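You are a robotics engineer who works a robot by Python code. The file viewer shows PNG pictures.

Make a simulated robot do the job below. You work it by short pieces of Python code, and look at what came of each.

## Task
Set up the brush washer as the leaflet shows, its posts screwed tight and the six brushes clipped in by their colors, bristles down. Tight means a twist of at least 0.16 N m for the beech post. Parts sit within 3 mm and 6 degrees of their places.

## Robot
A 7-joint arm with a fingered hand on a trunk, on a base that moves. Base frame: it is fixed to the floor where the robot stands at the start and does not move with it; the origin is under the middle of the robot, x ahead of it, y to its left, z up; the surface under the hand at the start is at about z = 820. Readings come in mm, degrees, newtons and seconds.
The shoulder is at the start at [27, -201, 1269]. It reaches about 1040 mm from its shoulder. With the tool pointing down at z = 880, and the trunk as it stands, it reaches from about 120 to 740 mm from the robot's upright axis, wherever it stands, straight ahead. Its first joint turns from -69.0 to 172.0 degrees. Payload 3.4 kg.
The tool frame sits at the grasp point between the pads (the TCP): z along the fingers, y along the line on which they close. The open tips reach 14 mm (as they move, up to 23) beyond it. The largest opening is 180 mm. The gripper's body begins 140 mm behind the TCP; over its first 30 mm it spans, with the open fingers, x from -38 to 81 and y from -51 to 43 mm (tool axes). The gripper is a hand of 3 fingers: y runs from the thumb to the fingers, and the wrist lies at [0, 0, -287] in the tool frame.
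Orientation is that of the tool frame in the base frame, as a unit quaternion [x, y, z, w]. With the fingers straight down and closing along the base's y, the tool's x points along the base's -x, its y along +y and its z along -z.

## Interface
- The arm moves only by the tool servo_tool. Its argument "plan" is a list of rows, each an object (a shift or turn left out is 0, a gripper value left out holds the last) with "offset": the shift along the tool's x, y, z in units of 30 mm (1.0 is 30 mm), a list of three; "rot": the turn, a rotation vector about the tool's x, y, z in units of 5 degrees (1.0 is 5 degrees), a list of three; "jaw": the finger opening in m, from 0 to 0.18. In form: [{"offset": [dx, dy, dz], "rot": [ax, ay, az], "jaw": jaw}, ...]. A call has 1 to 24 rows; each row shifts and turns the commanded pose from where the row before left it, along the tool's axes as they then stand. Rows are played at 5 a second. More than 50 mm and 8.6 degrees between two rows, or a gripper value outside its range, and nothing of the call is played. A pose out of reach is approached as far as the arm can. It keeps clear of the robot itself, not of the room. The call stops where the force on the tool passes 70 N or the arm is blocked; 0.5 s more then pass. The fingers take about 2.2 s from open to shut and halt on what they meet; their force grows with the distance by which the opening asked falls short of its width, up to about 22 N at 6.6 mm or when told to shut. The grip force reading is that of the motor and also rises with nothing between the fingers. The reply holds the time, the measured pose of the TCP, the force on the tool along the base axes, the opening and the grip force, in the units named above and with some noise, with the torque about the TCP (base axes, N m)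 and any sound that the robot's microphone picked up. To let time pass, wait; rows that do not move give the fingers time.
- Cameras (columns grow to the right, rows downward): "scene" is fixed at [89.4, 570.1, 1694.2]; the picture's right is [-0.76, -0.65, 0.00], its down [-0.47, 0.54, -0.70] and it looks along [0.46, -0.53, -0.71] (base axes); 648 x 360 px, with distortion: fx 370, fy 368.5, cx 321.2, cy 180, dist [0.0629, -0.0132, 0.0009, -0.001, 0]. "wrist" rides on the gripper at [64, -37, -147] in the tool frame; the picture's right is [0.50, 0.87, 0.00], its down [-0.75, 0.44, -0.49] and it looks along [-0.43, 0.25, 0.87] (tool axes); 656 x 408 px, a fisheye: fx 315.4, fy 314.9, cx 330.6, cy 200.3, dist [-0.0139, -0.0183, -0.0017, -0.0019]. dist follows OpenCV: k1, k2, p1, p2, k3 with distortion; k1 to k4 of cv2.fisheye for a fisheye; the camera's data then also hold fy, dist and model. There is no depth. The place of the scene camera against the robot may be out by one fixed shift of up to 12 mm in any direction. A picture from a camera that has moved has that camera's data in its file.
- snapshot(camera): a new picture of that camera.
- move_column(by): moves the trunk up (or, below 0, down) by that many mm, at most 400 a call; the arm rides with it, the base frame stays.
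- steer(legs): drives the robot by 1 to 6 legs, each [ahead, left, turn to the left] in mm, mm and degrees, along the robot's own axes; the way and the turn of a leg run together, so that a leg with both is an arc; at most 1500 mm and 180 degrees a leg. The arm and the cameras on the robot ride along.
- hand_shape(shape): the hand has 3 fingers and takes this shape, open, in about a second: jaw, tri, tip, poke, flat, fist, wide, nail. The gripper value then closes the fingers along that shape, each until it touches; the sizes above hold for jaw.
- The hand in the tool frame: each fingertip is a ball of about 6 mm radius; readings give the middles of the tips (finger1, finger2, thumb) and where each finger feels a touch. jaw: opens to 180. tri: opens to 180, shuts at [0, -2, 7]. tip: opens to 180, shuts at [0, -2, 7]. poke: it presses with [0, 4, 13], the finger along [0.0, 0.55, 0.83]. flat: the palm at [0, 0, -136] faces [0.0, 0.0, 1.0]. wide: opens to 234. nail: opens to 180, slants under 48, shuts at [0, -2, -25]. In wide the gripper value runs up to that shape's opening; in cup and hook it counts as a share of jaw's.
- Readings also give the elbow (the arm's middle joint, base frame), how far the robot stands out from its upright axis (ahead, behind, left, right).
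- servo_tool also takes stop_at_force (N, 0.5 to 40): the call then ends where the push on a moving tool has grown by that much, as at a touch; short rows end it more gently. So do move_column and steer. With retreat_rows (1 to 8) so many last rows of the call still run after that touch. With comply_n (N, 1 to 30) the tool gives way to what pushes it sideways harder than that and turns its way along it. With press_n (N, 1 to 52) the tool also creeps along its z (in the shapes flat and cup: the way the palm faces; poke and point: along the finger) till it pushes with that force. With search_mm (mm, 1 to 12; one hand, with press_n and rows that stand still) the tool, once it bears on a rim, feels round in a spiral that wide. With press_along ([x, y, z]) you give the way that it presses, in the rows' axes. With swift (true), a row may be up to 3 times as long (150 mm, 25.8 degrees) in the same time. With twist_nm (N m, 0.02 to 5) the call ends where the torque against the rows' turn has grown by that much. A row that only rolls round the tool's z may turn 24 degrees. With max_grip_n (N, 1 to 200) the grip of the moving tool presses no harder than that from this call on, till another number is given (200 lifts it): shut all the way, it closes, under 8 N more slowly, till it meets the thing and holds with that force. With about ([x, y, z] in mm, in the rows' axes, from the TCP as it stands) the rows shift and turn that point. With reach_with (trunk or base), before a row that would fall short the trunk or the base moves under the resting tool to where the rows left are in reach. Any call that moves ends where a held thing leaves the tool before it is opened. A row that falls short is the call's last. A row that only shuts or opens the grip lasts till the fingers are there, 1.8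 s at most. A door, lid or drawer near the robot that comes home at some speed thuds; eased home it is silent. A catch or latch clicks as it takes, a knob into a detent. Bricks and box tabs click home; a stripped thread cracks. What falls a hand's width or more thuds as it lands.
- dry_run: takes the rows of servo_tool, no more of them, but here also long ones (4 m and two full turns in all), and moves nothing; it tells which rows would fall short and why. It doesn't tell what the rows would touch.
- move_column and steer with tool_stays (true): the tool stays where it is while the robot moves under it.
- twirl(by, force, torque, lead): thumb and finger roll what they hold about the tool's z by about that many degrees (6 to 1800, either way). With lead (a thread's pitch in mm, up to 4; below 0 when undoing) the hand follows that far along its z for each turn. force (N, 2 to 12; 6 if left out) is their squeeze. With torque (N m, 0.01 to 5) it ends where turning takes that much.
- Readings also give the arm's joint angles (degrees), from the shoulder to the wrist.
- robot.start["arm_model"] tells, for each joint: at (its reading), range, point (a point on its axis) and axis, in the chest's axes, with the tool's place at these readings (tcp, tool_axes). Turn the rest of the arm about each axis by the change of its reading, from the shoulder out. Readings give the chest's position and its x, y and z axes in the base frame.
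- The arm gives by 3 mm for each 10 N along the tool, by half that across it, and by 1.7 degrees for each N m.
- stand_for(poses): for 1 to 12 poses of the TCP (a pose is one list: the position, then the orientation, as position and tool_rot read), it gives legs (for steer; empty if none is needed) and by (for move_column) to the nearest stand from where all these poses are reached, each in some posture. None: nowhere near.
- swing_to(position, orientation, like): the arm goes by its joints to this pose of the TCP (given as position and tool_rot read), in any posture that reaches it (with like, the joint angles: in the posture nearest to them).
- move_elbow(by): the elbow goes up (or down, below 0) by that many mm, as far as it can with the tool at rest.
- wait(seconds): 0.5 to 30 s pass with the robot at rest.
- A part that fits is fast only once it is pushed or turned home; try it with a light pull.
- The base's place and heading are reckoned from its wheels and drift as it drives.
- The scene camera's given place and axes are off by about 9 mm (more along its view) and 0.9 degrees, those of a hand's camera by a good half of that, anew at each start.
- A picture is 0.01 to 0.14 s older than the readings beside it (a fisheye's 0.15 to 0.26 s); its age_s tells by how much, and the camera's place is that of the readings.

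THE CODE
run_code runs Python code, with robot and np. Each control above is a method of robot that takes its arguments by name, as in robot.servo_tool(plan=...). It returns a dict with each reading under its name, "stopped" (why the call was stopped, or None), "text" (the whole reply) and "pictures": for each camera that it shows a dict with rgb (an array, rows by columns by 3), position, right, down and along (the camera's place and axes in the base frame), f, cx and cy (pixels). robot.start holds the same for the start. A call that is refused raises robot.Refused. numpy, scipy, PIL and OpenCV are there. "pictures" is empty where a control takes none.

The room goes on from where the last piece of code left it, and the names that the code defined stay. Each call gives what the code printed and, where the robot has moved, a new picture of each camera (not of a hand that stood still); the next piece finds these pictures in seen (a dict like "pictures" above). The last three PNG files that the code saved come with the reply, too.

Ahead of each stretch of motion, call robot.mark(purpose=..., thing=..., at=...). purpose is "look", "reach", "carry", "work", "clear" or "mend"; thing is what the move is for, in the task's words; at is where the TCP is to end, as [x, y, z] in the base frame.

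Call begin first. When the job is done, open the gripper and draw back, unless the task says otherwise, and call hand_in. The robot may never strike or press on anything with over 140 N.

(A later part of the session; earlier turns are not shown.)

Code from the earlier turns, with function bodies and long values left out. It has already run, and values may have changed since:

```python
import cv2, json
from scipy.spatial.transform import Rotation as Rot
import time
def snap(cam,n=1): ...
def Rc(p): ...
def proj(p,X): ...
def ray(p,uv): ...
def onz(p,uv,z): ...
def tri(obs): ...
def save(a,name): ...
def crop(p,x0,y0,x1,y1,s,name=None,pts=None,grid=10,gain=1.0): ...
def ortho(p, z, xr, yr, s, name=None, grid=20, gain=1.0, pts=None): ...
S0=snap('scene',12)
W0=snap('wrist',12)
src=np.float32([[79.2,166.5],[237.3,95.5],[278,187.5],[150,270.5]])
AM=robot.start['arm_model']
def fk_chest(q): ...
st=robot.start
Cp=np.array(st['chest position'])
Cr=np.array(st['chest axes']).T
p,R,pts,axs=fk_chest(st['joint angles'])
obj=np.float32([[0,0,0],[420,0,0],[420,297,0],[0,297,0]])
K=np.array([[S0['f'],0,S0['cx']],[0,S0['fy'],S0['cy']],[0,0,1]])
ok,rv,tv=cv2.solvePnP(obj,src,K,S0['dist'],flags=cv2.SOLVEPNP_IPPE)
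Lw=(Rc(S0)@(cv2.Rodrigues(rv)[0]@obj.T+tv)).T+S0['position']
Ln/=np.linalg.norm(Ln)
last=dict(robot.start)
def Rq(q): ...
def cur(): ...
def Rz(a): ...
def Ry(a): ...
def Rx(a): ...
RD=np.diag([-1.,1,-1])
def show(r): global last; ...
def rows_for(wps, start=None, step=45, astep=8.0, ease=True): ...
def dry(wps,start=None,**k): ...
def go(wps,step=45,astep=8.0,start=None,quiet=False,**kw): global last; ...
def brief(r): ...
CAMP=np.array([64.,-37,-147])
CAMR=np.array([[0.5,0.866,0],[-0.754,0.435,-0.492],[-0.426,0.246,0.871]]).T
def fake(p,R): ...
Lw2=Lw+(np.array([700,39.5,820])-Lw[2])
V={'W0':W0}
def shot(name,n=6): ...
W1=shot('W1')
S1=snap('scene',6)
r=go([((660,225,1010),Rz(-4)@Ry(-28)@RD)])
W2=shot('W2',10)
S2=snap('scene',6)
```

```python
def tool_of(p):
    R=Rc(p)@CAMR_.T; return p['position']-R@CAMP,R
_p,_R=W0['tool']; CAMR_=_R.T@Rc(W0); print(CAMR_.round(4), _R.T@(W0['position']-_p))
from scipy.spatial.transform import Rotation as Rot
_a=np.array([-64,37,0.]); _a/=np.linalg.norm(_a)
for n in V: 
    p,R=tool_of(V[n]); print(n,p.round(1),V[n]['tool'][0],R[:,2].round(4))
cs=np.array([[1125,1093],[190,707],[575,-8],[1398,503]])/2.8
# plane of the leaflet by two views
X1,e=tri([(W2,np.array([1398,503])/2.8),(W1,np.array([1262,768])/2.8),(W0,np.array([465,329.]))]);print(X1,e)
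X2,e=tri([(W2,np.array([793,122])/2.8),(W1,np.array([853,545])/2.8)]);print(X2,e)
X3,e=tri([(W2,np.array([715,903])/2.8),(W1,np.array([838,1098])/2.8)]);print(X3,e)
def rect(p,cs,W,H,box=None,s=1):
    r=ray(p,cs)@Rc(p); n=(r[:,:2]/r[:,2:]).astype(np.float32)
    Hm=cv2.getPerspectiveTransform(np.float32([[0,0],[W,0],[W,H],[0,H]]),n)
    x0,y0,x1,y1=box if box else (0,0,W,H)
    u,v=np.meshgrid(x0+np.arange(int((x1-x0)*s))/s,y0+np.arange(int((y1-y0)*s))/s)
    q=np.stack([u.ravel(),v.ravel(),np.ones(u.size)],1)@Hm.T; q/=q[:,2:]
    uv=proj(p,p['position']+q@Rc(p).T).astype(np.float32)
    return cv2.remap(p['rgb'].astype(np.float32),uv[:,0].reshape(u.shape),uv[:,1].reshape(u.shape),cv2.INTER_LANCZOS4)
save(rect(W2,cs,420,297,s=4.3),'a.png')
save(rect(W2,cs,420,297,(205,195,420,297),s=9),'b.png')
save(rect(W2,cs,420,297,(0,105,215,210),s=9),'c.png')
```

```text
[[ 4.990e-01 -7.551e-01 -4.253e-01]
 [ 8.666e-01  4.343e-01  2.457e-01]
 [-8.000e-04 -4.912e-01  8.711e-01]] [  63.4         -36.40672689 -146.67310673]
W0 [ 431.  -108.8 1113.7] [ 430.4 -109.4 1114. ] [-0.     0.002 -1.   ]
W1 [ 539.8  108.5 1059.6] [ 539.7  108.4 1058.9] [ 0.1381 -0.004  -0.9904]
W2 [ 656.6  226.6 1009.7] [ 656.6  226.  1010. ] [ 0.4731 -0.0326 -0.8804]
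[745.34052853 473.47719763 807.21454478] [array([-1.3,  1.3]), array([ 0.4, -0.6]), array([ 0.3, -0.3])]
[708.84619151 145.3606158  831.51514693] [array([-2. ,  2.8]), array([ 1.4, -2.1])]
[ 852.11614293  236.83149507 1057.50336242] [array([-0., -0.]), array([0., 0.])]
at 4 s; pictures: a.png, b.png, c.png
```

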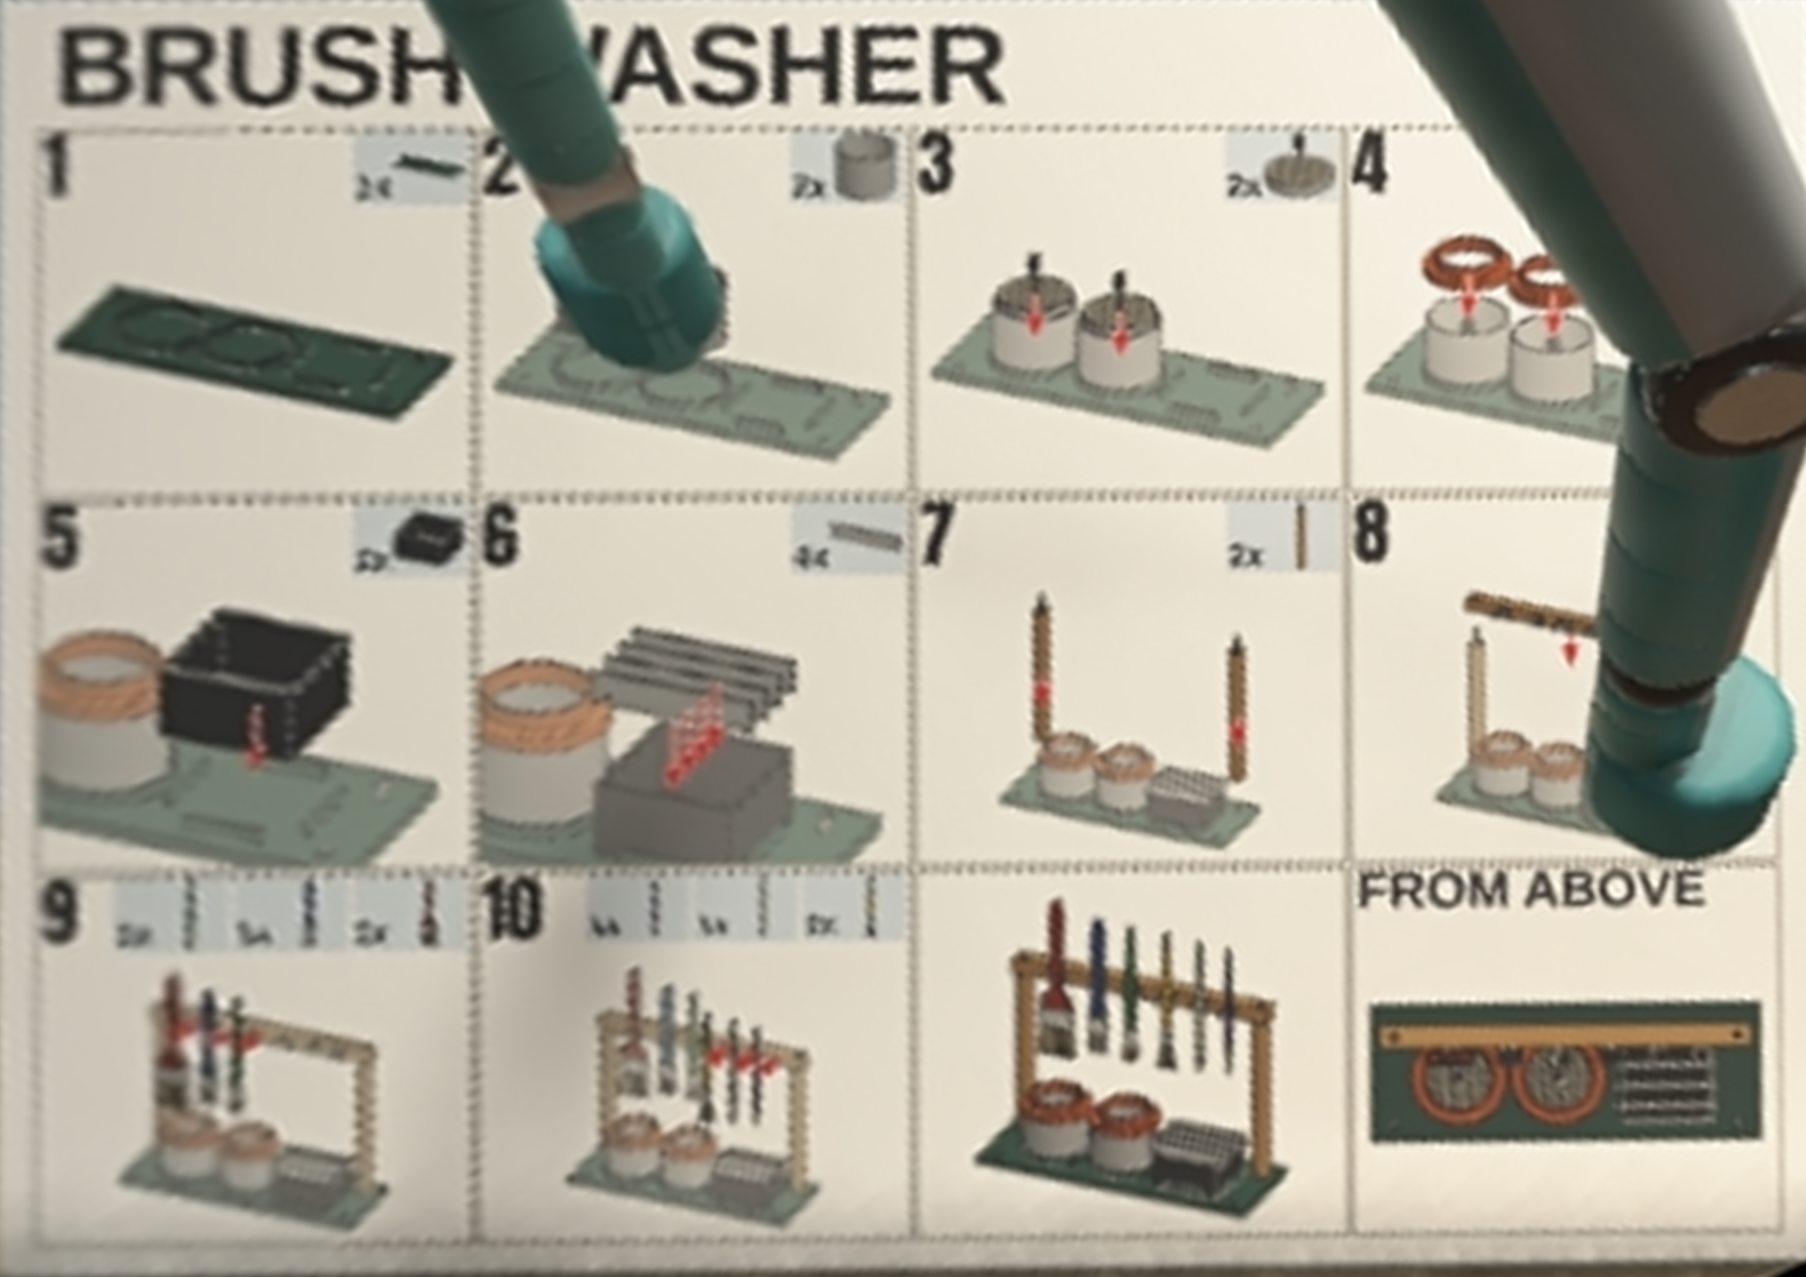

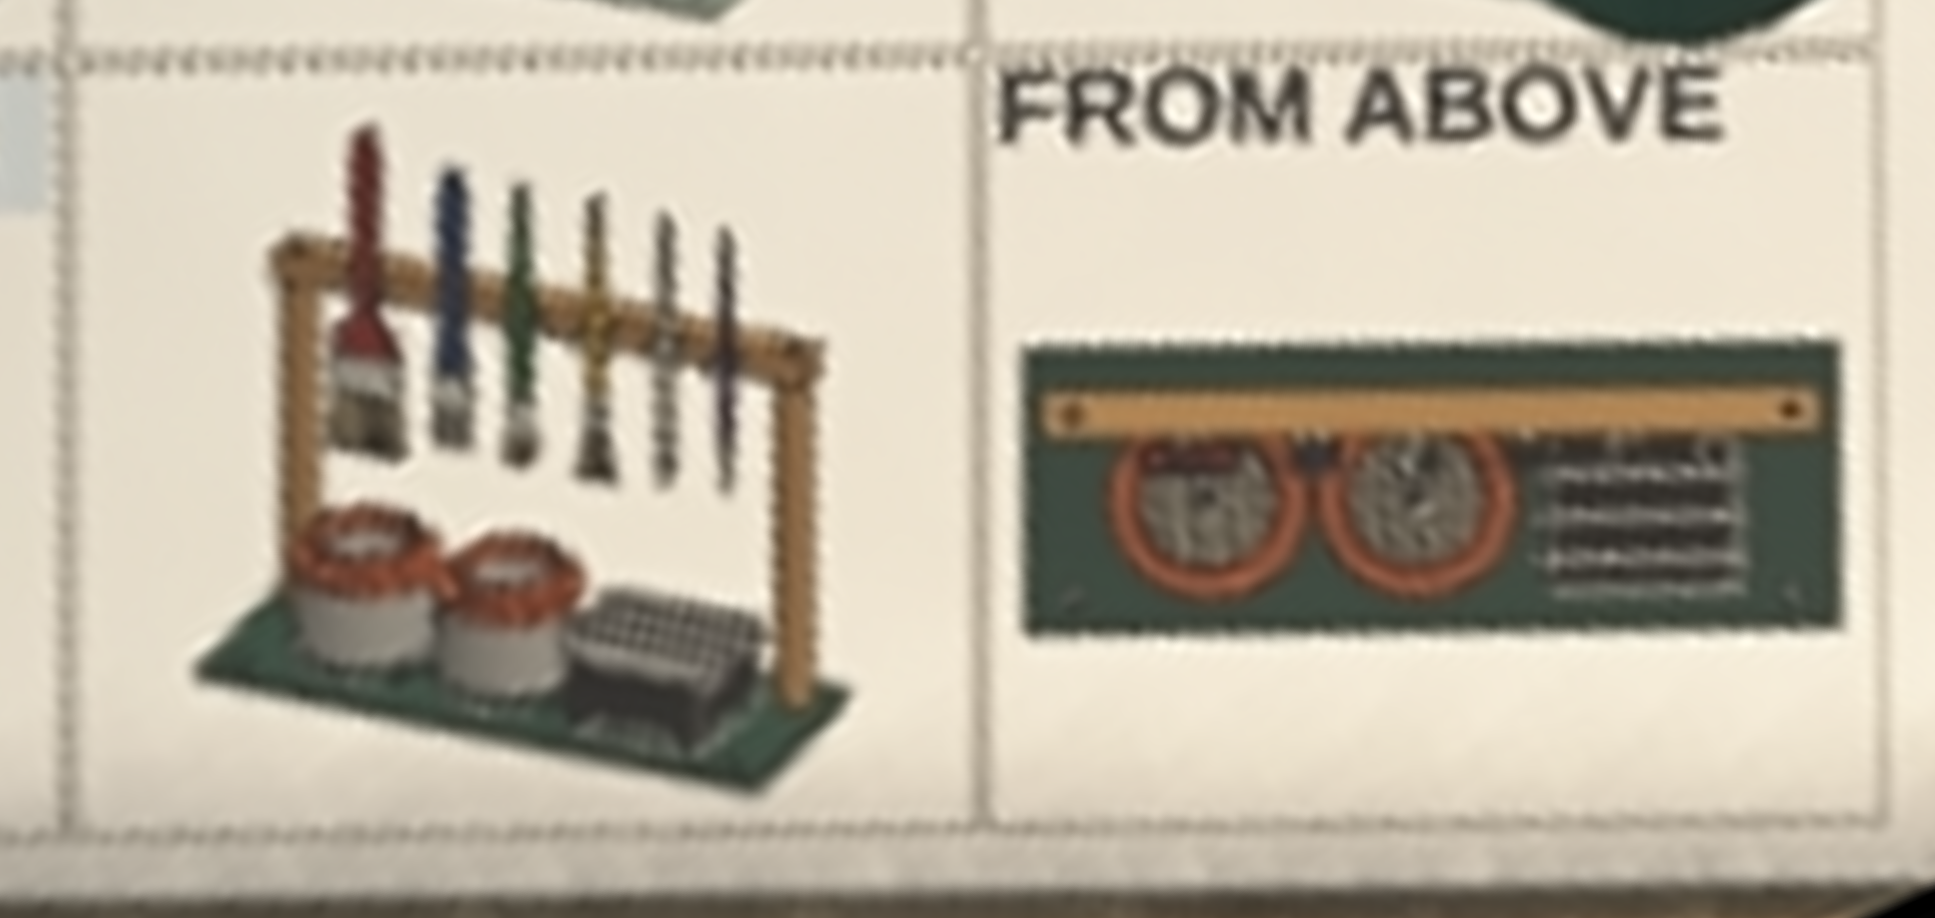

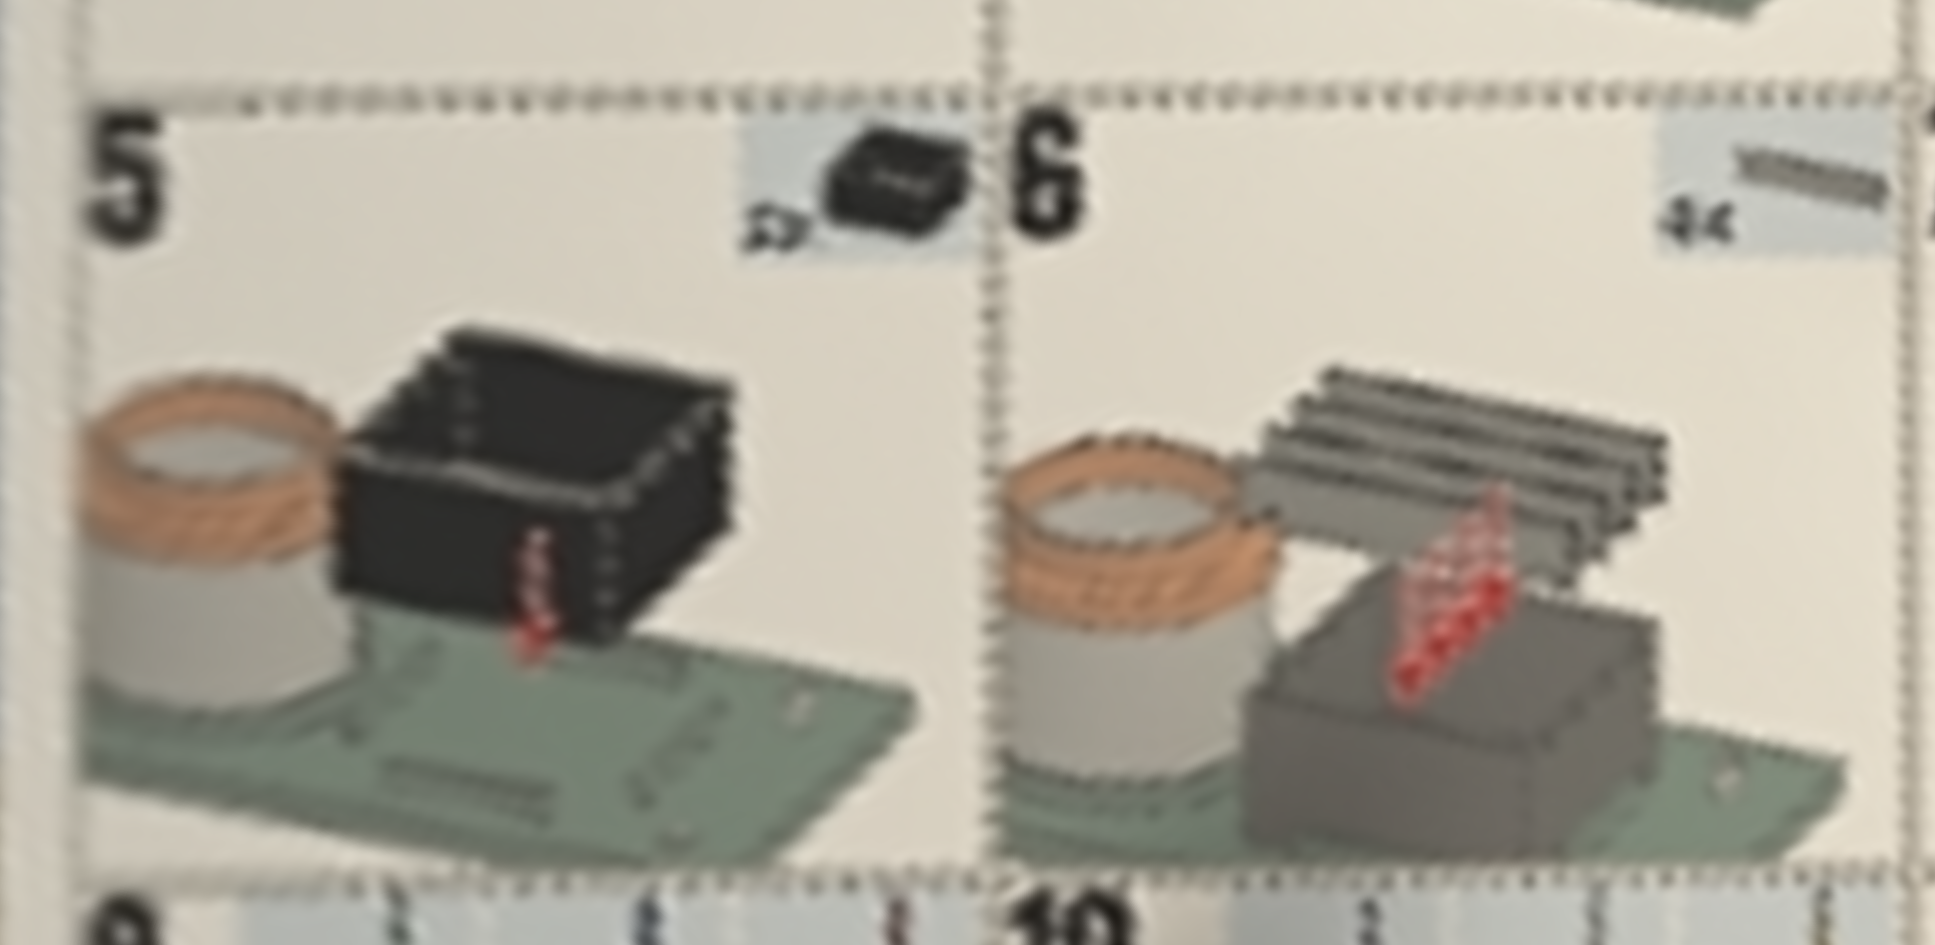

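```python
crop(S2,250,130,520,360,6,'a.png',gain=2.0)
p,R=tool_of(W2)
tips=np.array(last['fingertips'])
crop(W2,110,60,560,360,4,'b.png',pts=proj(W2,p+tips@R.T),gain=1.4,grid=20)
o1=crop(S0,330,0,460,170,6,gain=1.4); o2=crop(S2,170,60,300,230,6,gain=1.4); o3=crop(S1,230,20,360,190,6,gain=1.4)
save(np.hstack([o1,o3,o2]),'c.png')
```

```text
at 4 s; pictures: a.png, b.png
```

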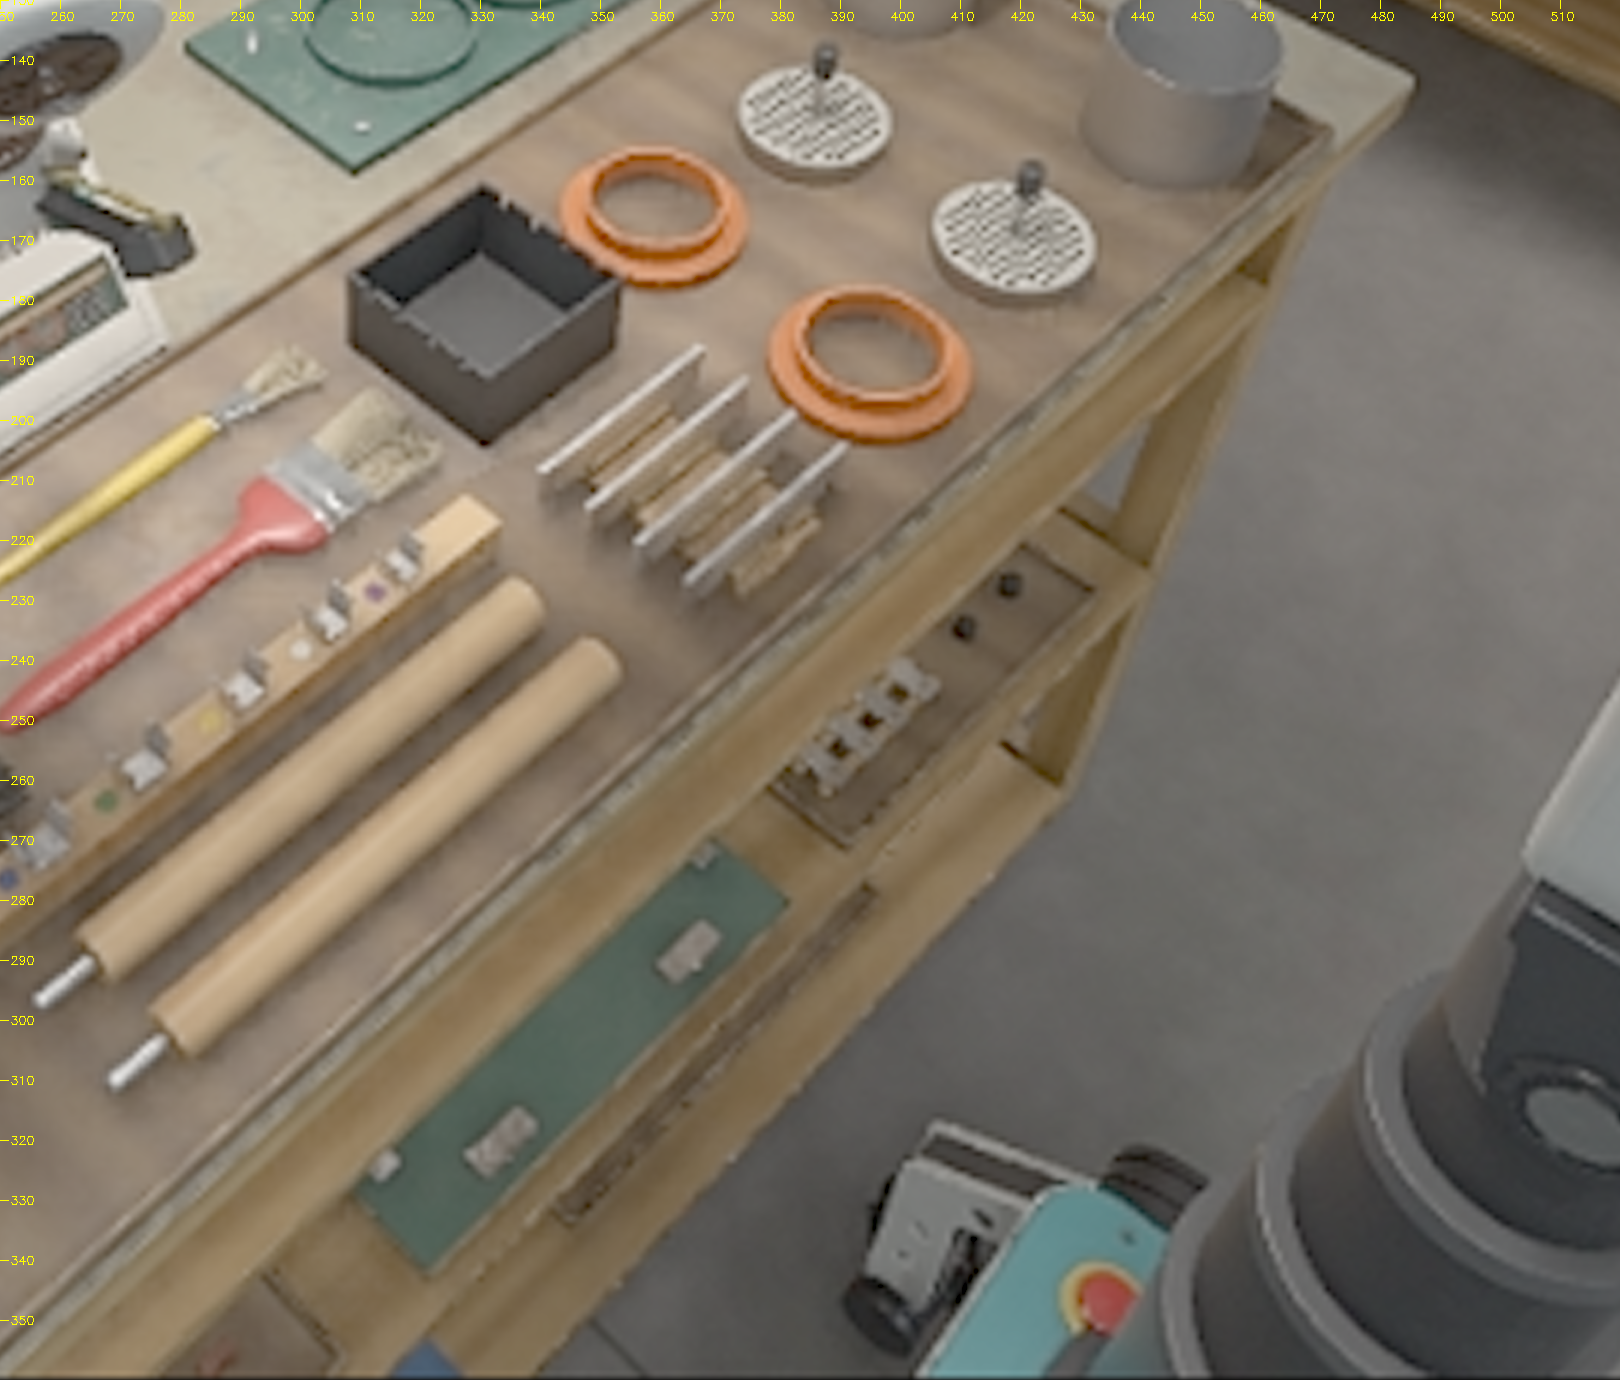

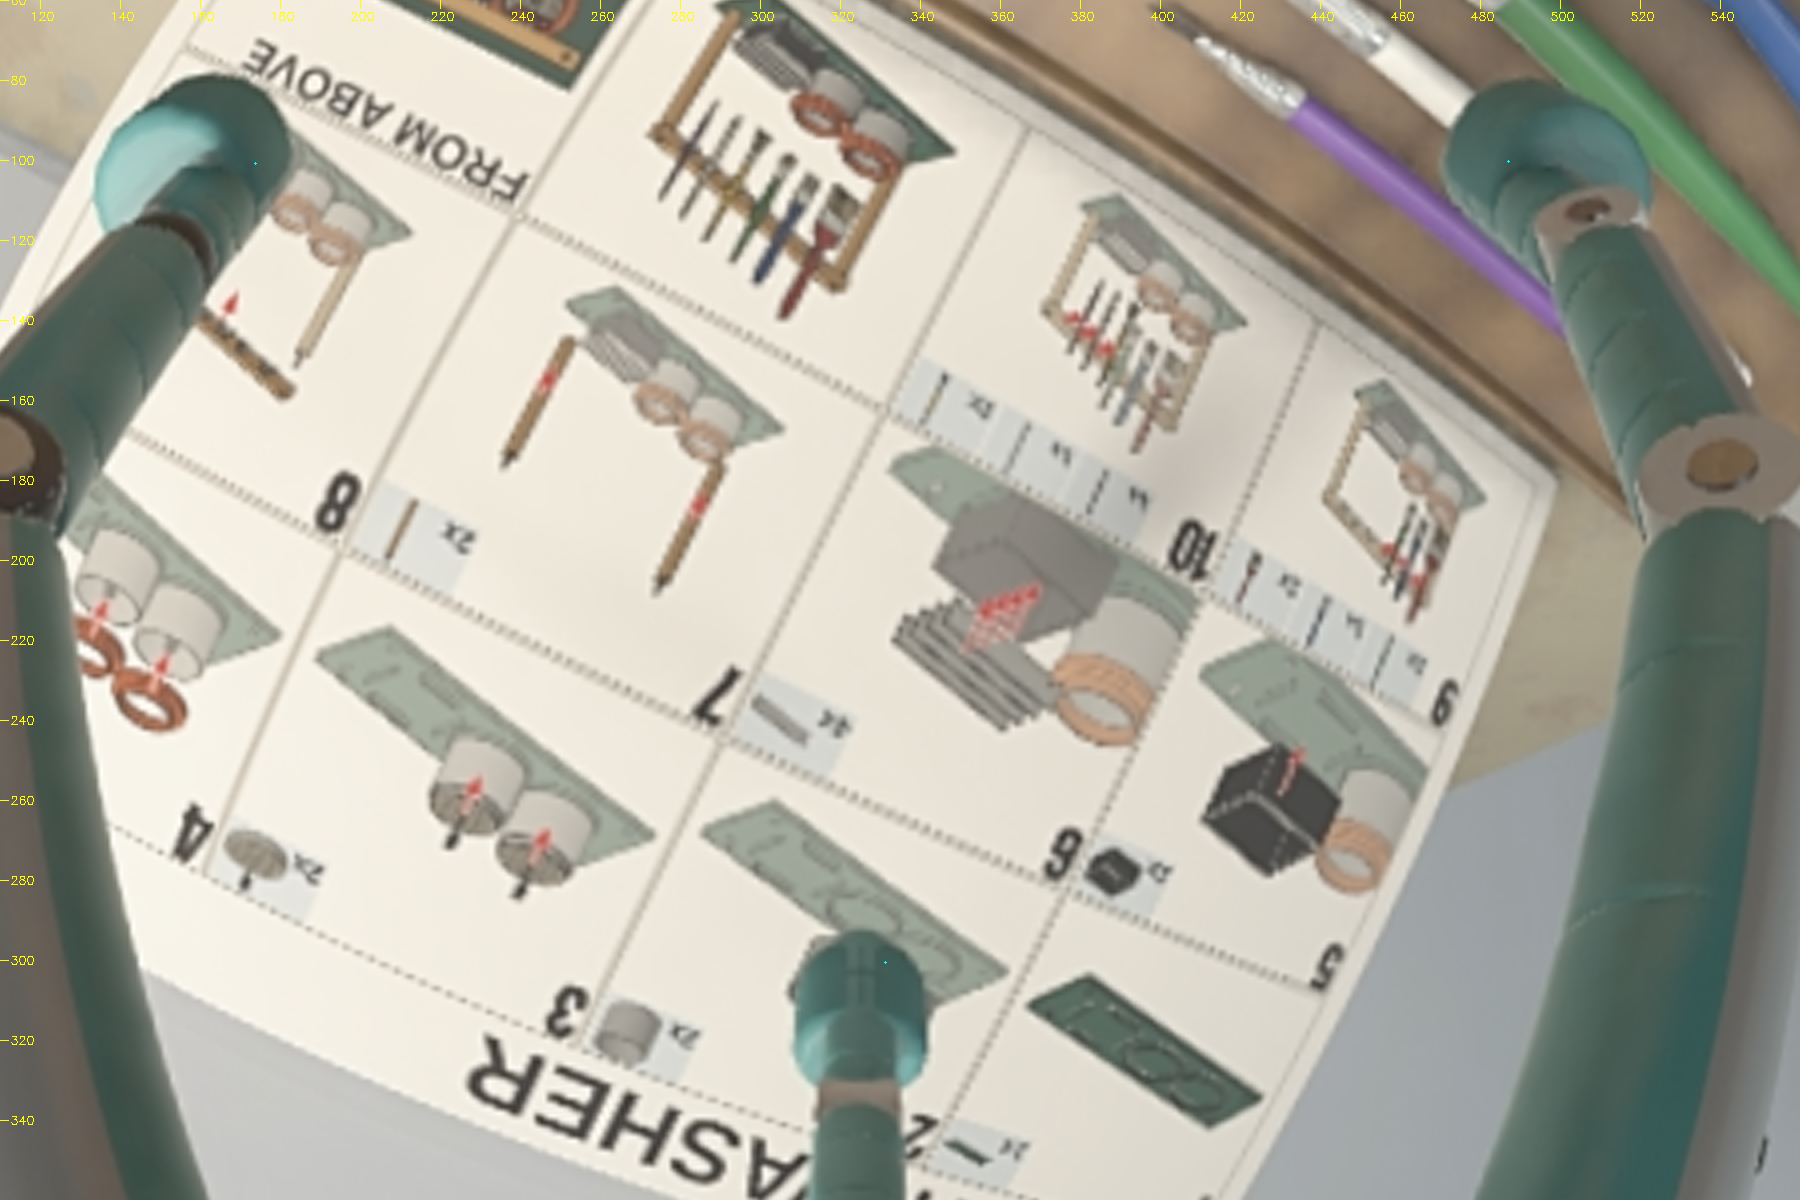

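```python
lib=r'''
import numpy as np, cv2
from scipy.optimize import least_squares
from scipy.sparse import lil_matrix
'''
from scipy.optimize import least_squares
from scipy.sparse import lil_matrix
CAMP=np.array([64.,-37,-147])
# exact nominal mount from axes: mean over views
Ms=[V[n]['tool'][1].T@Rc(V[n]) for n in V]; CAMR_=Rot.from_matrix(Ms).mean().as_matrix()
CAMP=np.mean([V[n]['tool'][1].T@(V[n]['position']-V[n]['tool'][0]) for n in V],0); print(CAMP,CAMR_.round(4))
CAMP=np.array([63.7,-36.8,-147.0])
# mask of fingers in open state
def planewarp(p,O,U,Vv,W,H,s):
    u,v=np.meshgrid(np.arange(int(W*s))/s,np.arange(int(H*s))/s)
    X=O+u.ravel()[:,None]*U+v.ravel()[:,None]*Vv
    uv=proj(p,X).astype(np.float32); ux=uv[:,0].reshape(u.shape); uy=uv[:,1].reshape(u.shape)
    img=cv2.remap(np.asarray(p['rgb'],np.float32),ux,uy,cv2.INTER_CUBIC)
    m=cv2.remap(p.get('mask',np.ones(p['rgb'].shape[:2],np.float32)),ux,uy,cv2.INTER_LINEAR)
    if p['model']=='fisheye':
        m*=(((X-p['position'])@Rc(p))[:,2]>0).reshape(u.shape)
    return img,m>0.99
def openmask():
    m=np.ones((408,656),np.uint8)
    for poly in [[(128,75),(190,75),(190,125),(135,195),(135,260),(195,408),(70,408),(74,165),(125,118)],[(465,75),(530,75),(570,170),(572,300),(535,408),(452,408),(505,230),(512,165),(465,115)],[(303,288),(346,288),(346,408),(303,408)]]:
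        cv2.fillPoly(m,[np.array(poly,np.int32)],0)
    u,v=np.meshgrid(np.arange(656),np.arange(408)); m[np.hypot(u-330.6,v-200.3)>322]=0
    m[:2]=0;m[-2:]=0
    return m.astype(np.float32)
OM=openmask()
for n in V: V[n]['mask']=OM
def gray(a): 
    g=np.log(a.mean(2).clip(1)+15); return (g-cv2.GaussianBlur(g,(0,0),8)).astype(np.float32)
def matchplane(views,O,U,Vv,W,H,s=1.0,half=14,rad=40,thr=0.8,ref=None,blur=1.2,nmax=200,region=None):
    ims={k:planewarp(p,O,U,Vv,W,H,s) for k,p in views.items()}
    G={k:cv2.GaussianBlur(gray(v[0]),(0,0),blur) for k,v in ims.items()}
    ker=np.ones((2*half+1,2*half+1),np.uint8)
    Mk={k:cv2.erode(v[1].astype(np.uint8),ker,borderValue=0) for k,v in ims.items()}
    tracks=[]
    m=Mk[ref].copy()
    if region is not None: m*=region
    pts=cv2.goodFeaturesToTrack(G[ref],nmax,0.03,half,mask=m,blockSize=9)
    for x,y in pts[:,0].astype(int):
        T=G[ref][y-half:y+half+1,x-half:x+half+1]
        tr={ref:proj(views[ref],O+x/s*U+y/s*Vv)[0]}
        for k in views:
            if k==ref: continue
            x0=max(0,x-half-rad);y0=max(0,y-half-rad)
            Wn=G[k][y0:y+half+rad+1,x0:x+half+rad+1]
            c=cv2.matchTemplate(Wn,T,cv2.TM_CCOEFF_NORMED); j,i=np.unravel_index(c.argmax(),c.shape)
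            if c[j,i]<thr or not(0<i<c.shape[1]-1 and 0<j<c.shape[0]-1): continue
            xx=x0+i+half; yy=y0+j+half
            if not Mk[k][yy,xx]: continue
            dx=0.5*(c[j,i-1]-c[j,i+1])/(c[j,i-1]-2*c[j,i]+c[j,i+1]); dy=0.5*(c[j-1,i]-c[j+1,i])/(c[j-1,i]-2*c[j,i]+c[j+1,i])
            tr[k]=proj(views[k],O+(xx+dx)/s*U+(yy+dy)/s*Vv)[0]
        if len(tr)>1: tracks.append(tr)
    return tracks
A,_=tri([(W2,cs[3]),(W1,np.array([1262,768])/2.8)]); 
U=np.array([-0.08,-1,0.]);U/=np.linalg.norm(U); Vv=-np.array([0.5*0.997,-0.04,0.866]); Vv-=U*(U@Vv); Vv/=np.linalg.norm(Vv)
O=np.array([852.,237,1057])-U*225-Vv*35
vs={'W0':W0,'W1':W1,'W2':W2,'S':S0}
TR_leaf=matchplane(vs,O,U,Vv,450,320,s=1.0,ref='W2',rad=35,blur=1.8,half=18)
TR_leaf+=matchplane(vs,O,U,Vv,450,320,s=1.0,ref='W1',rad=35,blur=1.8,half=18,nmax=60)
print(len(TR_leaf),{k:sum(k in t for t in TR_leaf) for k in vs})
save(np.vstack([np.hstack([planewarp(vs[k],O,U,Vv,450,320,2)[0] for k in kk]) for kk in (('W0','W1'),('W2','S'))]),'a.png')
```

```text
[  64.03268446  -36.50250337 -146.96736374] [[ 0.4997 -0.7538 -0.4266]
 [ 0.8662  0.4354  0.2453]
 [ 0.0009 -0.4921  0.8705]]
139 {'W0': 94, 'W1': 127, 'W2': 125, 'S': 128}
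at 4 s; pictures: a.png
```

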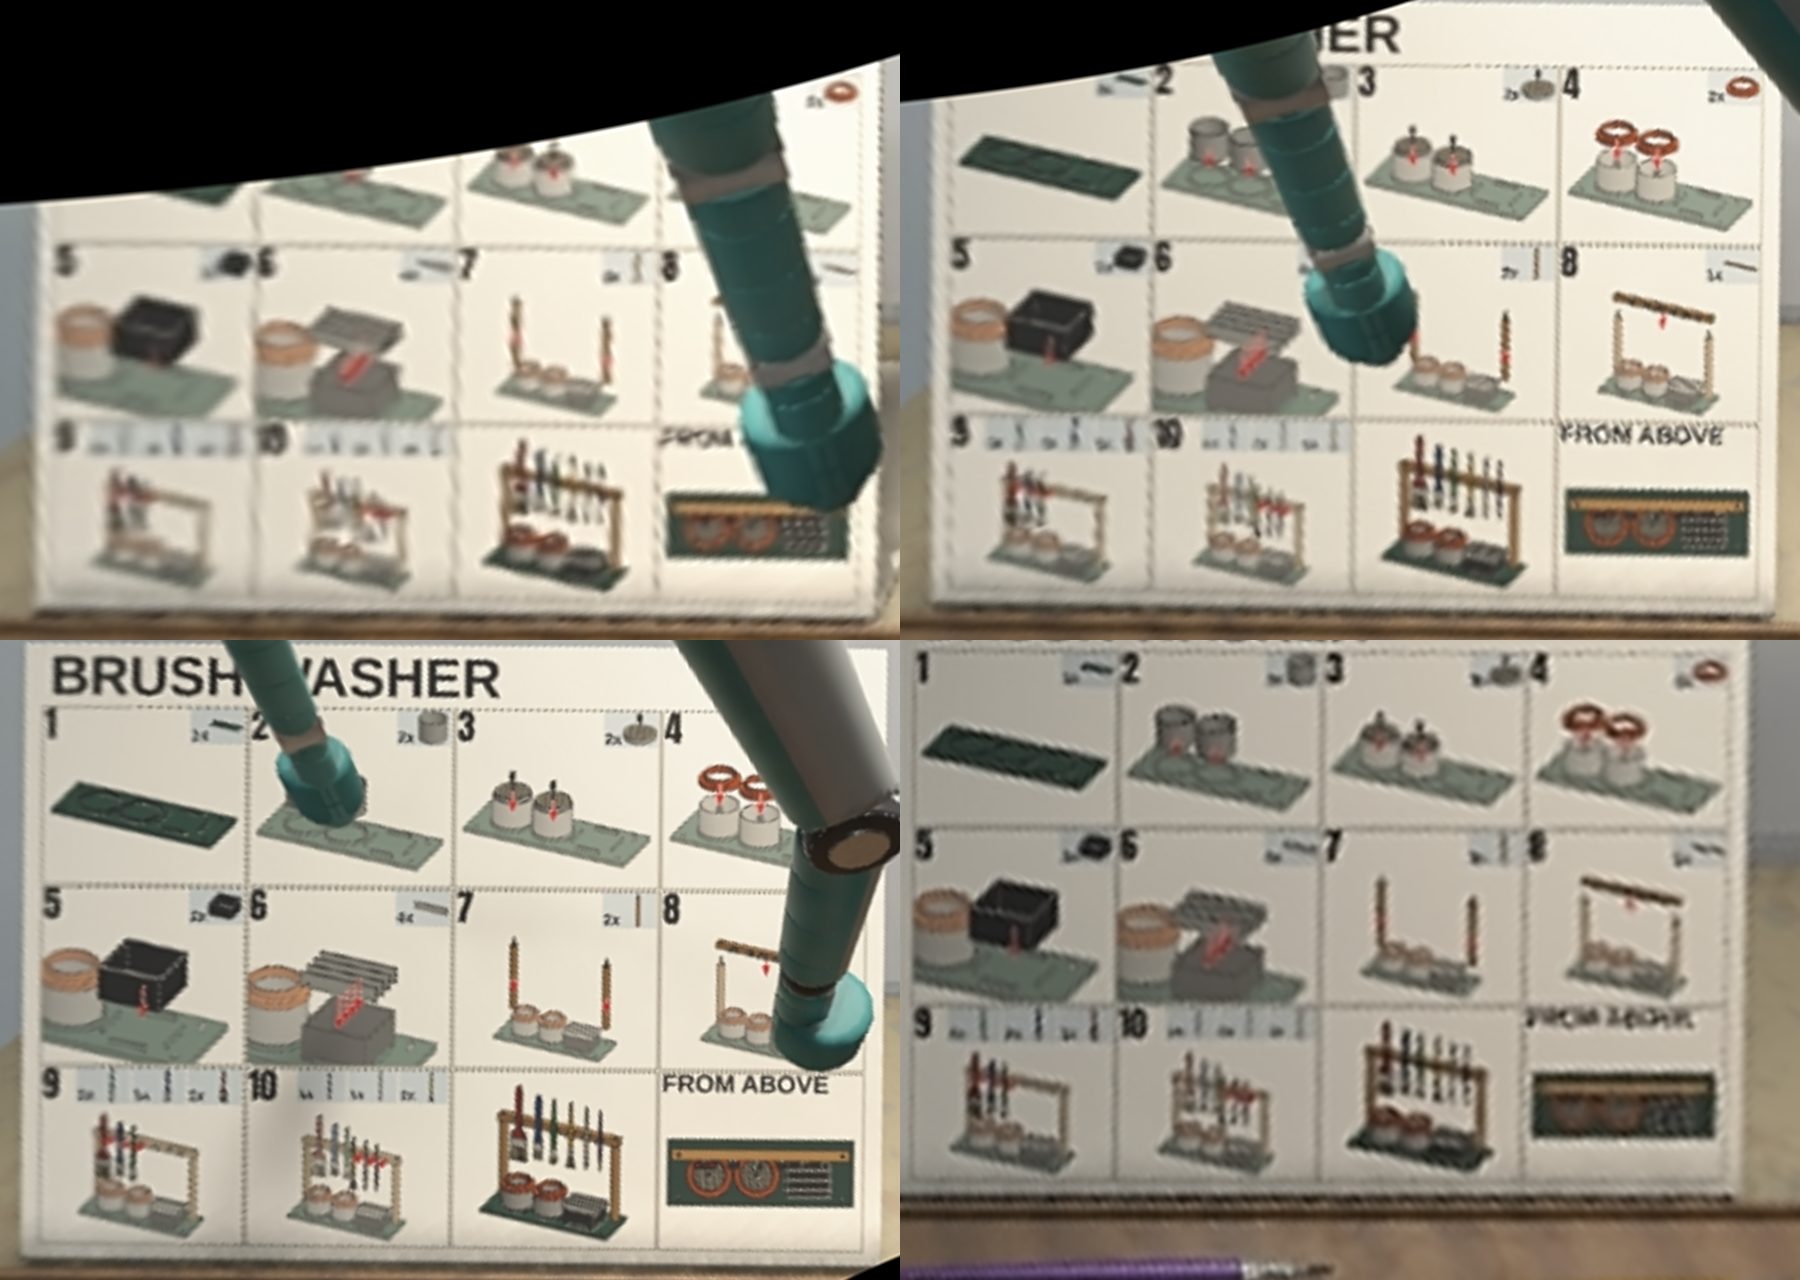

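View /workdir/runs/start0/c.png

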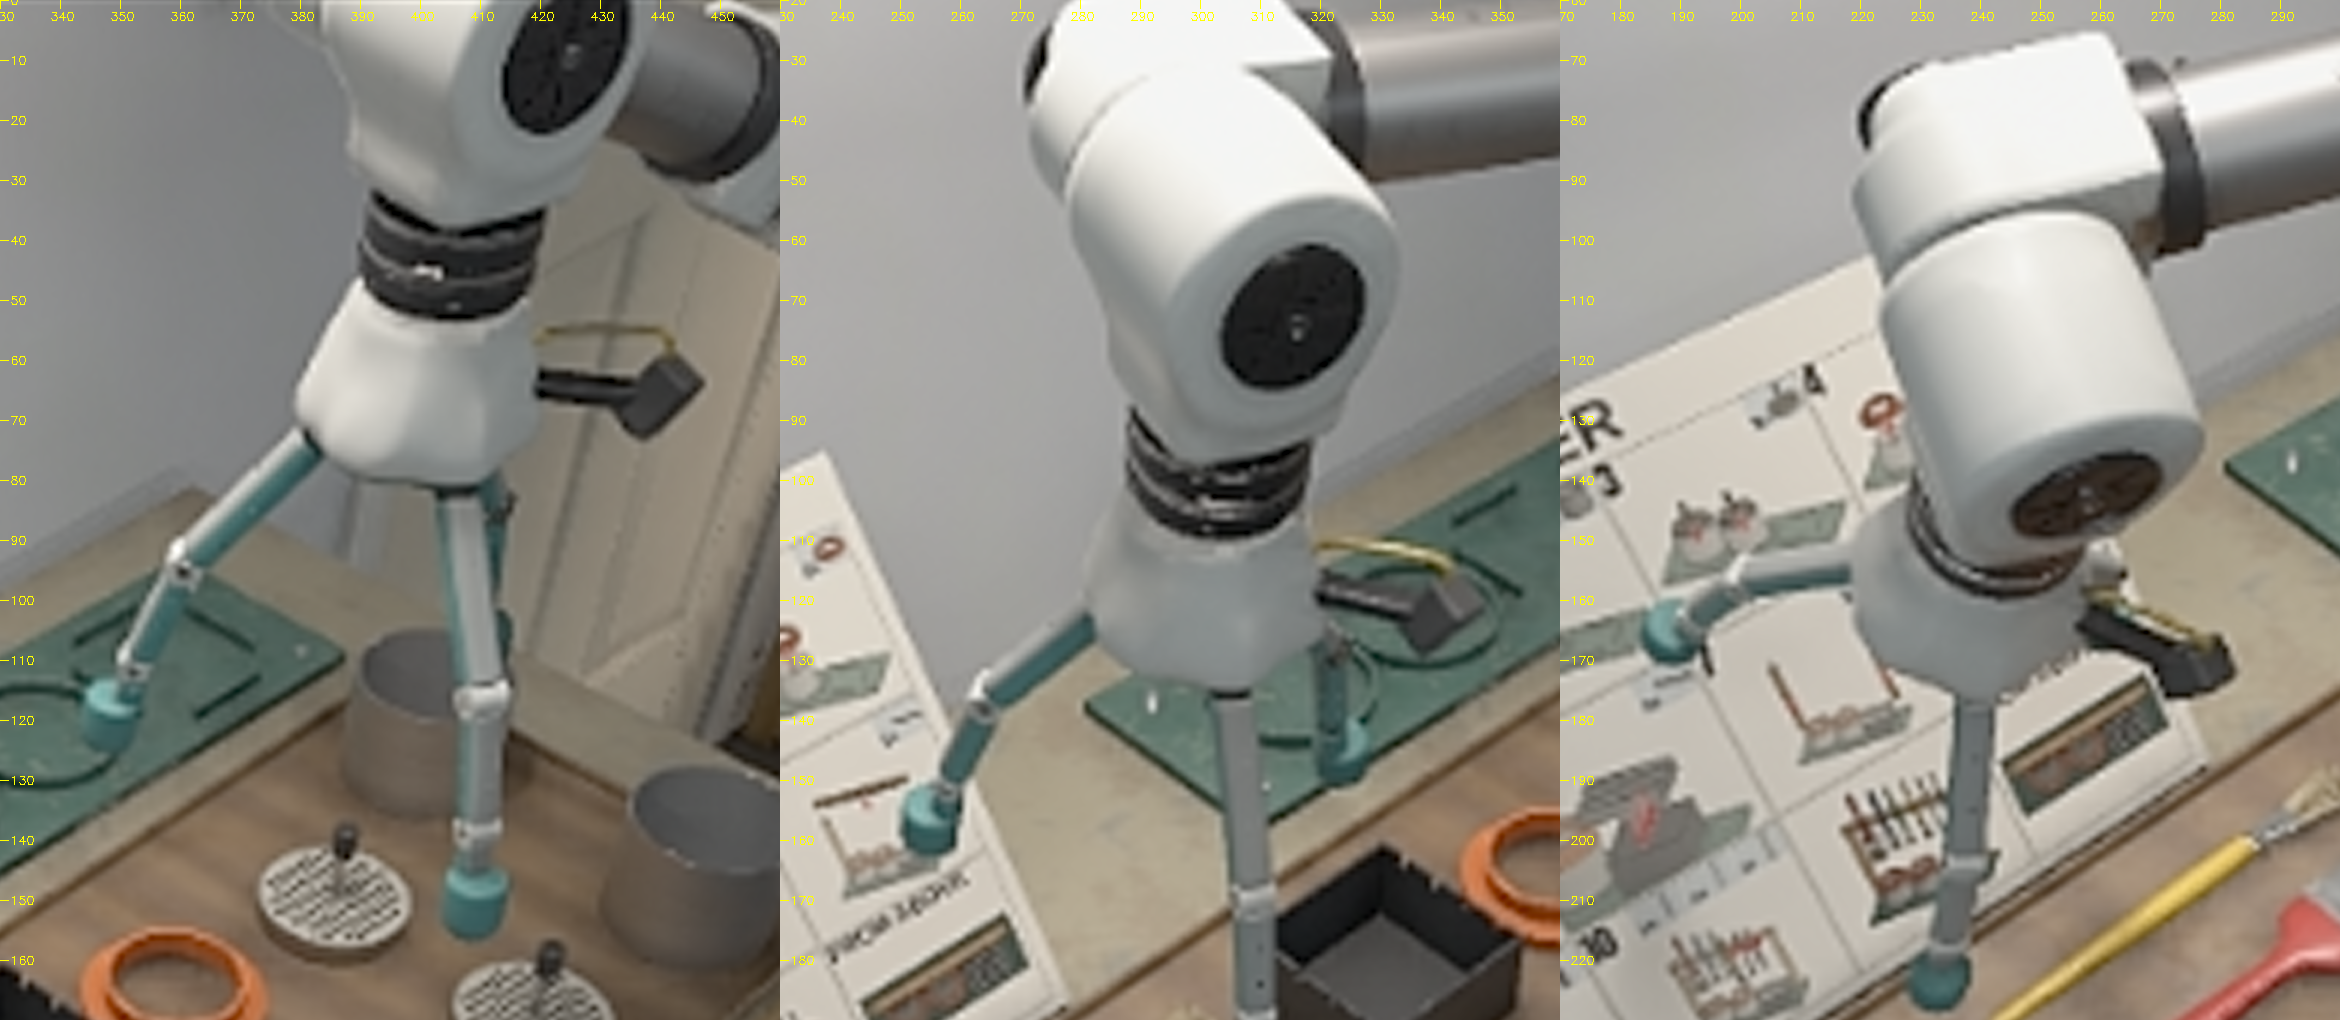

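```python
Ot=np.array([950.,600,820]);Ut=np.array([0,-1.,0]);Vt=np.array([-1.,0,0])
def regmask(W,H,s,boxes):
    m=np.zeros((int(H*s),int(W*s)),np.uint8)
    for (x0,x1,y0,y1) in boxes: m[int((950-x1)*s):int((950-x0)*s),int((600-y1)*s):int((600-y0)*s)]=1
    return m
reg=regmask(1250,650,1,[(540,725,20,530),(690,870,-560,-110),(700,880,-110,0)])
vs={'W0':W0,'W1':W1,'W2':W2,'S':S2}
TR_tab=matchplane(vs,Ot,Ut,Vt,1250,650,ref='W1',rad=45,blur=1.5,half=14,region=reg,thr=0.8)
print(len(TR_tab),{k:sum(k in t for t in TR_tab) for k in vs})
def corrected(p,mount,dp=None):
    # mount: 6-vector (mm, deg) in the tool frame; dp: 6-vector pose error of the tool (base frame)
    t,R=tool_of(p if 'raw' not in p else p['raw'])
    if dp is not None:
        t=t+dp[:3]; R=Rot.from_rotvec(np.radians(dp[3:])).as_matrix()@R
    M=R@Rot.from_rotvec(np.radians(mount[3:])).as_matrix()@CAMR_
    q=dict(p); q['raw']=p.get('raw',p); q['position']=t+R@(CAMP+mount[:3]); q['right'],q['down'],q['along']=M.T; q['T']=(t,R)
    return q
def scorr(p,d):
    p0=p.get('raw',p)
    q=dict(p); q['raw']=p0; M=Rot.from_rotvec(np.radians(d[3:])).as_matrix()@Rc(p0); q['position']=p0['position']+d[:3]; q['right'],q['down'],q['along']=M.T; return q
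def BA(tracks,names,sig_p=0.6,sig_r=0.06,verbose=True,mount0=None,sc0=None,sig_px=0.4):
    n=len(names); 
    def cams(x):
        C={k:corrected(V[k],x[:6],x[12+6*i:18+6*i]) for i,k in enumerate(names)}; C['S']=scorr(S0,x[6:12]); return C
    x=np.zeros(12+6*n)
    if mount0 is not None: x[:6]=mount0
    if sc0 is not None: x[6:12]=sc0
    keys=names+['S']
    idx={k:[i for i,t in enumerate(tracks) if k in t] for k in keys}
    uv={k:np.array([tracks[i][k] for i in idx[k]]) for k in keys}
    wt={k:np.ones(len(idx[k])) for k in keys}
    def pts(C):
        A=np.zeros((len(tracks),3,3)); b=np.zeros((len(tracks),3))
        rs={k:ray(C[k],uv[k]) for k in keys if idx[k]}
        X=None
        for it in range(2):
            A[:]=np.eye(3)*1e-12; b[:]=0
            for k in rs:
                r=rs[k]; w=wt[k]*(1 if X is None else (500/np.linalg.norm(X[idx[k]]-C[k]['position'],axis=1))**2)
                M=(np.eye(3)-r[:,:,None]*r[:,None,:])*np.reshape(w,(-1,1,1)); A[idx[k]]+=M; b[idx[k]]+=M@C[k]['position']
            X=np.linalg.solve(A,b[:,:,None])[:,:,0]
        return X
    def errs(x):
        C=cams(x); X=pts(C); return {k:proj(C[k],X[idx[k]])-uv[k] for k in keys if idx[k]},X
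    pri=np.r_[[3,3,3,.35,.35,.35],[12,12,12,.8,.8,.8],np.tile([sig_p]*3+[sig_r]*3,n)]
    def f(x):
        e,_=errs(x); return np.r_[np.concatenate([(e[k]*np.sqrt(wt[k])[:,None]).ravel() for k in e])/sig_px,x/pri]
    for it,c in enumerate([6,3,1.5,0.8,0.5,0.5]):
        e,_=errs(x)
        if it>0:
            for k in e: wt[k]=1/(1+(np.linalg.norm(e[k],axis=1)/c)**2)**2+1e-6
        s=least_squares(f,x,method='lm',max_nfev=400); x=s.x
    e,X=errs(x); cov=np.linalg.inv(s.jac.T@s.jac)
    if verbose:
        print('mount',x[:6].round(2),'+-',np.sqrt(np.diag(cov))[:6].round(2)); print('scene',x[6:12].round(2))
        for i,k in enumerate(names): print(k,x[12+6*i:18+6*i].round(2),len(idx[k]),'med px',np.median(np.linalg.norm(e[k],axis=1)).round(2) if k in e else None)
        if 'S' in e: print('S',np.median(np.linalg.norm(e['S'],axis=1)).round(2))
    return x,cams(x),X
x,C,X=BA(TR_leaf+TR_tab,['W0','W1','W2'])
print(X[len(TR_leaf):].round(0))
```

```text
50 {'W0': 37, 'W1': 50, 'W2': 19, 'S': 43}
mount [ 2.63  2.24  5.33  0.04  0.13 -0.21] +- [2.09 2.89 2.25 0.15 0.26 0.14]
scene [ -3.13  -9.15 -23.6    0.03   0.85  -0.49]
W0 [ 0.41  0.05  0.6   0.04 -0.07  0.02] 131 med px 0.08
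W1 [-1.32  0.06 -0.71 -0.05  0.13  0.06] 177 med px 0.07
W2 [ 0.92 -0.09  0.16  0.03 -0.06 -0.07] 144 med px 0.06
S 0.07
[[ 637.  281.  823.]
 [ 553.  305.  827.]
 [ 656.  472.  822.]
 [ 553.  319.  831.]
 [ 637.  260.  822.]
 [ 667.  273.  824.]
 [ 549.  276.  821.]
 [ 609.  294.  833.]
 [ 572.  272.  823.]
 [ 571.  305.  827.]
 [ 647.  228.  822.]
 [ 579.   82.  723.]
 [ 608.  319.  833.]
 [ 612.  271.  826.]
 [ 640.  306.  827.]
 [ 752. -275.  831.]
 [ 625.   47.  825.]
 [ 784. -376.  826.]
 [ 666.  258.  823.]
 [ 737. -265.  832.]
 [ 693.   43.  816.]
 [ 668.   66.  855.]
 [ 668.  308.  826.]
 [ 690. -284.  819.]
 [ 773. -274.  834.]
 [ 670.  299.  817.]
 [ 573.  329.  828.]
 [ 627.   67.  831.]
 [ 806. -337.  828.]
 [ 701.  251.  830.]
 [ 717.  281.  810.]
 [ 541.   42.  887.]
 [ 687.  134.  833.]
 [ 741.  124.  746.]
 [ 734. -377.  746.]
 [ 559.  111.  829.]
 [ 708.  322.  828.]
 [ 703.  198.  822.]
 [ 710. -344.  822.]
 [ 721. -235.  825.]
 [ 764. -306.  816.]
 [ 733. -389.  830.]
 [ 691.  114.  824.]
 [ 704.  147.  830.]
 [ 597.  310.  831.]
 [ 738. -240.  848.]
 [ 804. -272.  827.]
 [ 731. -251.  831.]
 [ 795. -328.  819.]
 [ 747. -309.  821.]]
at 4 s; pictures: none, as the robot has not moved
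```

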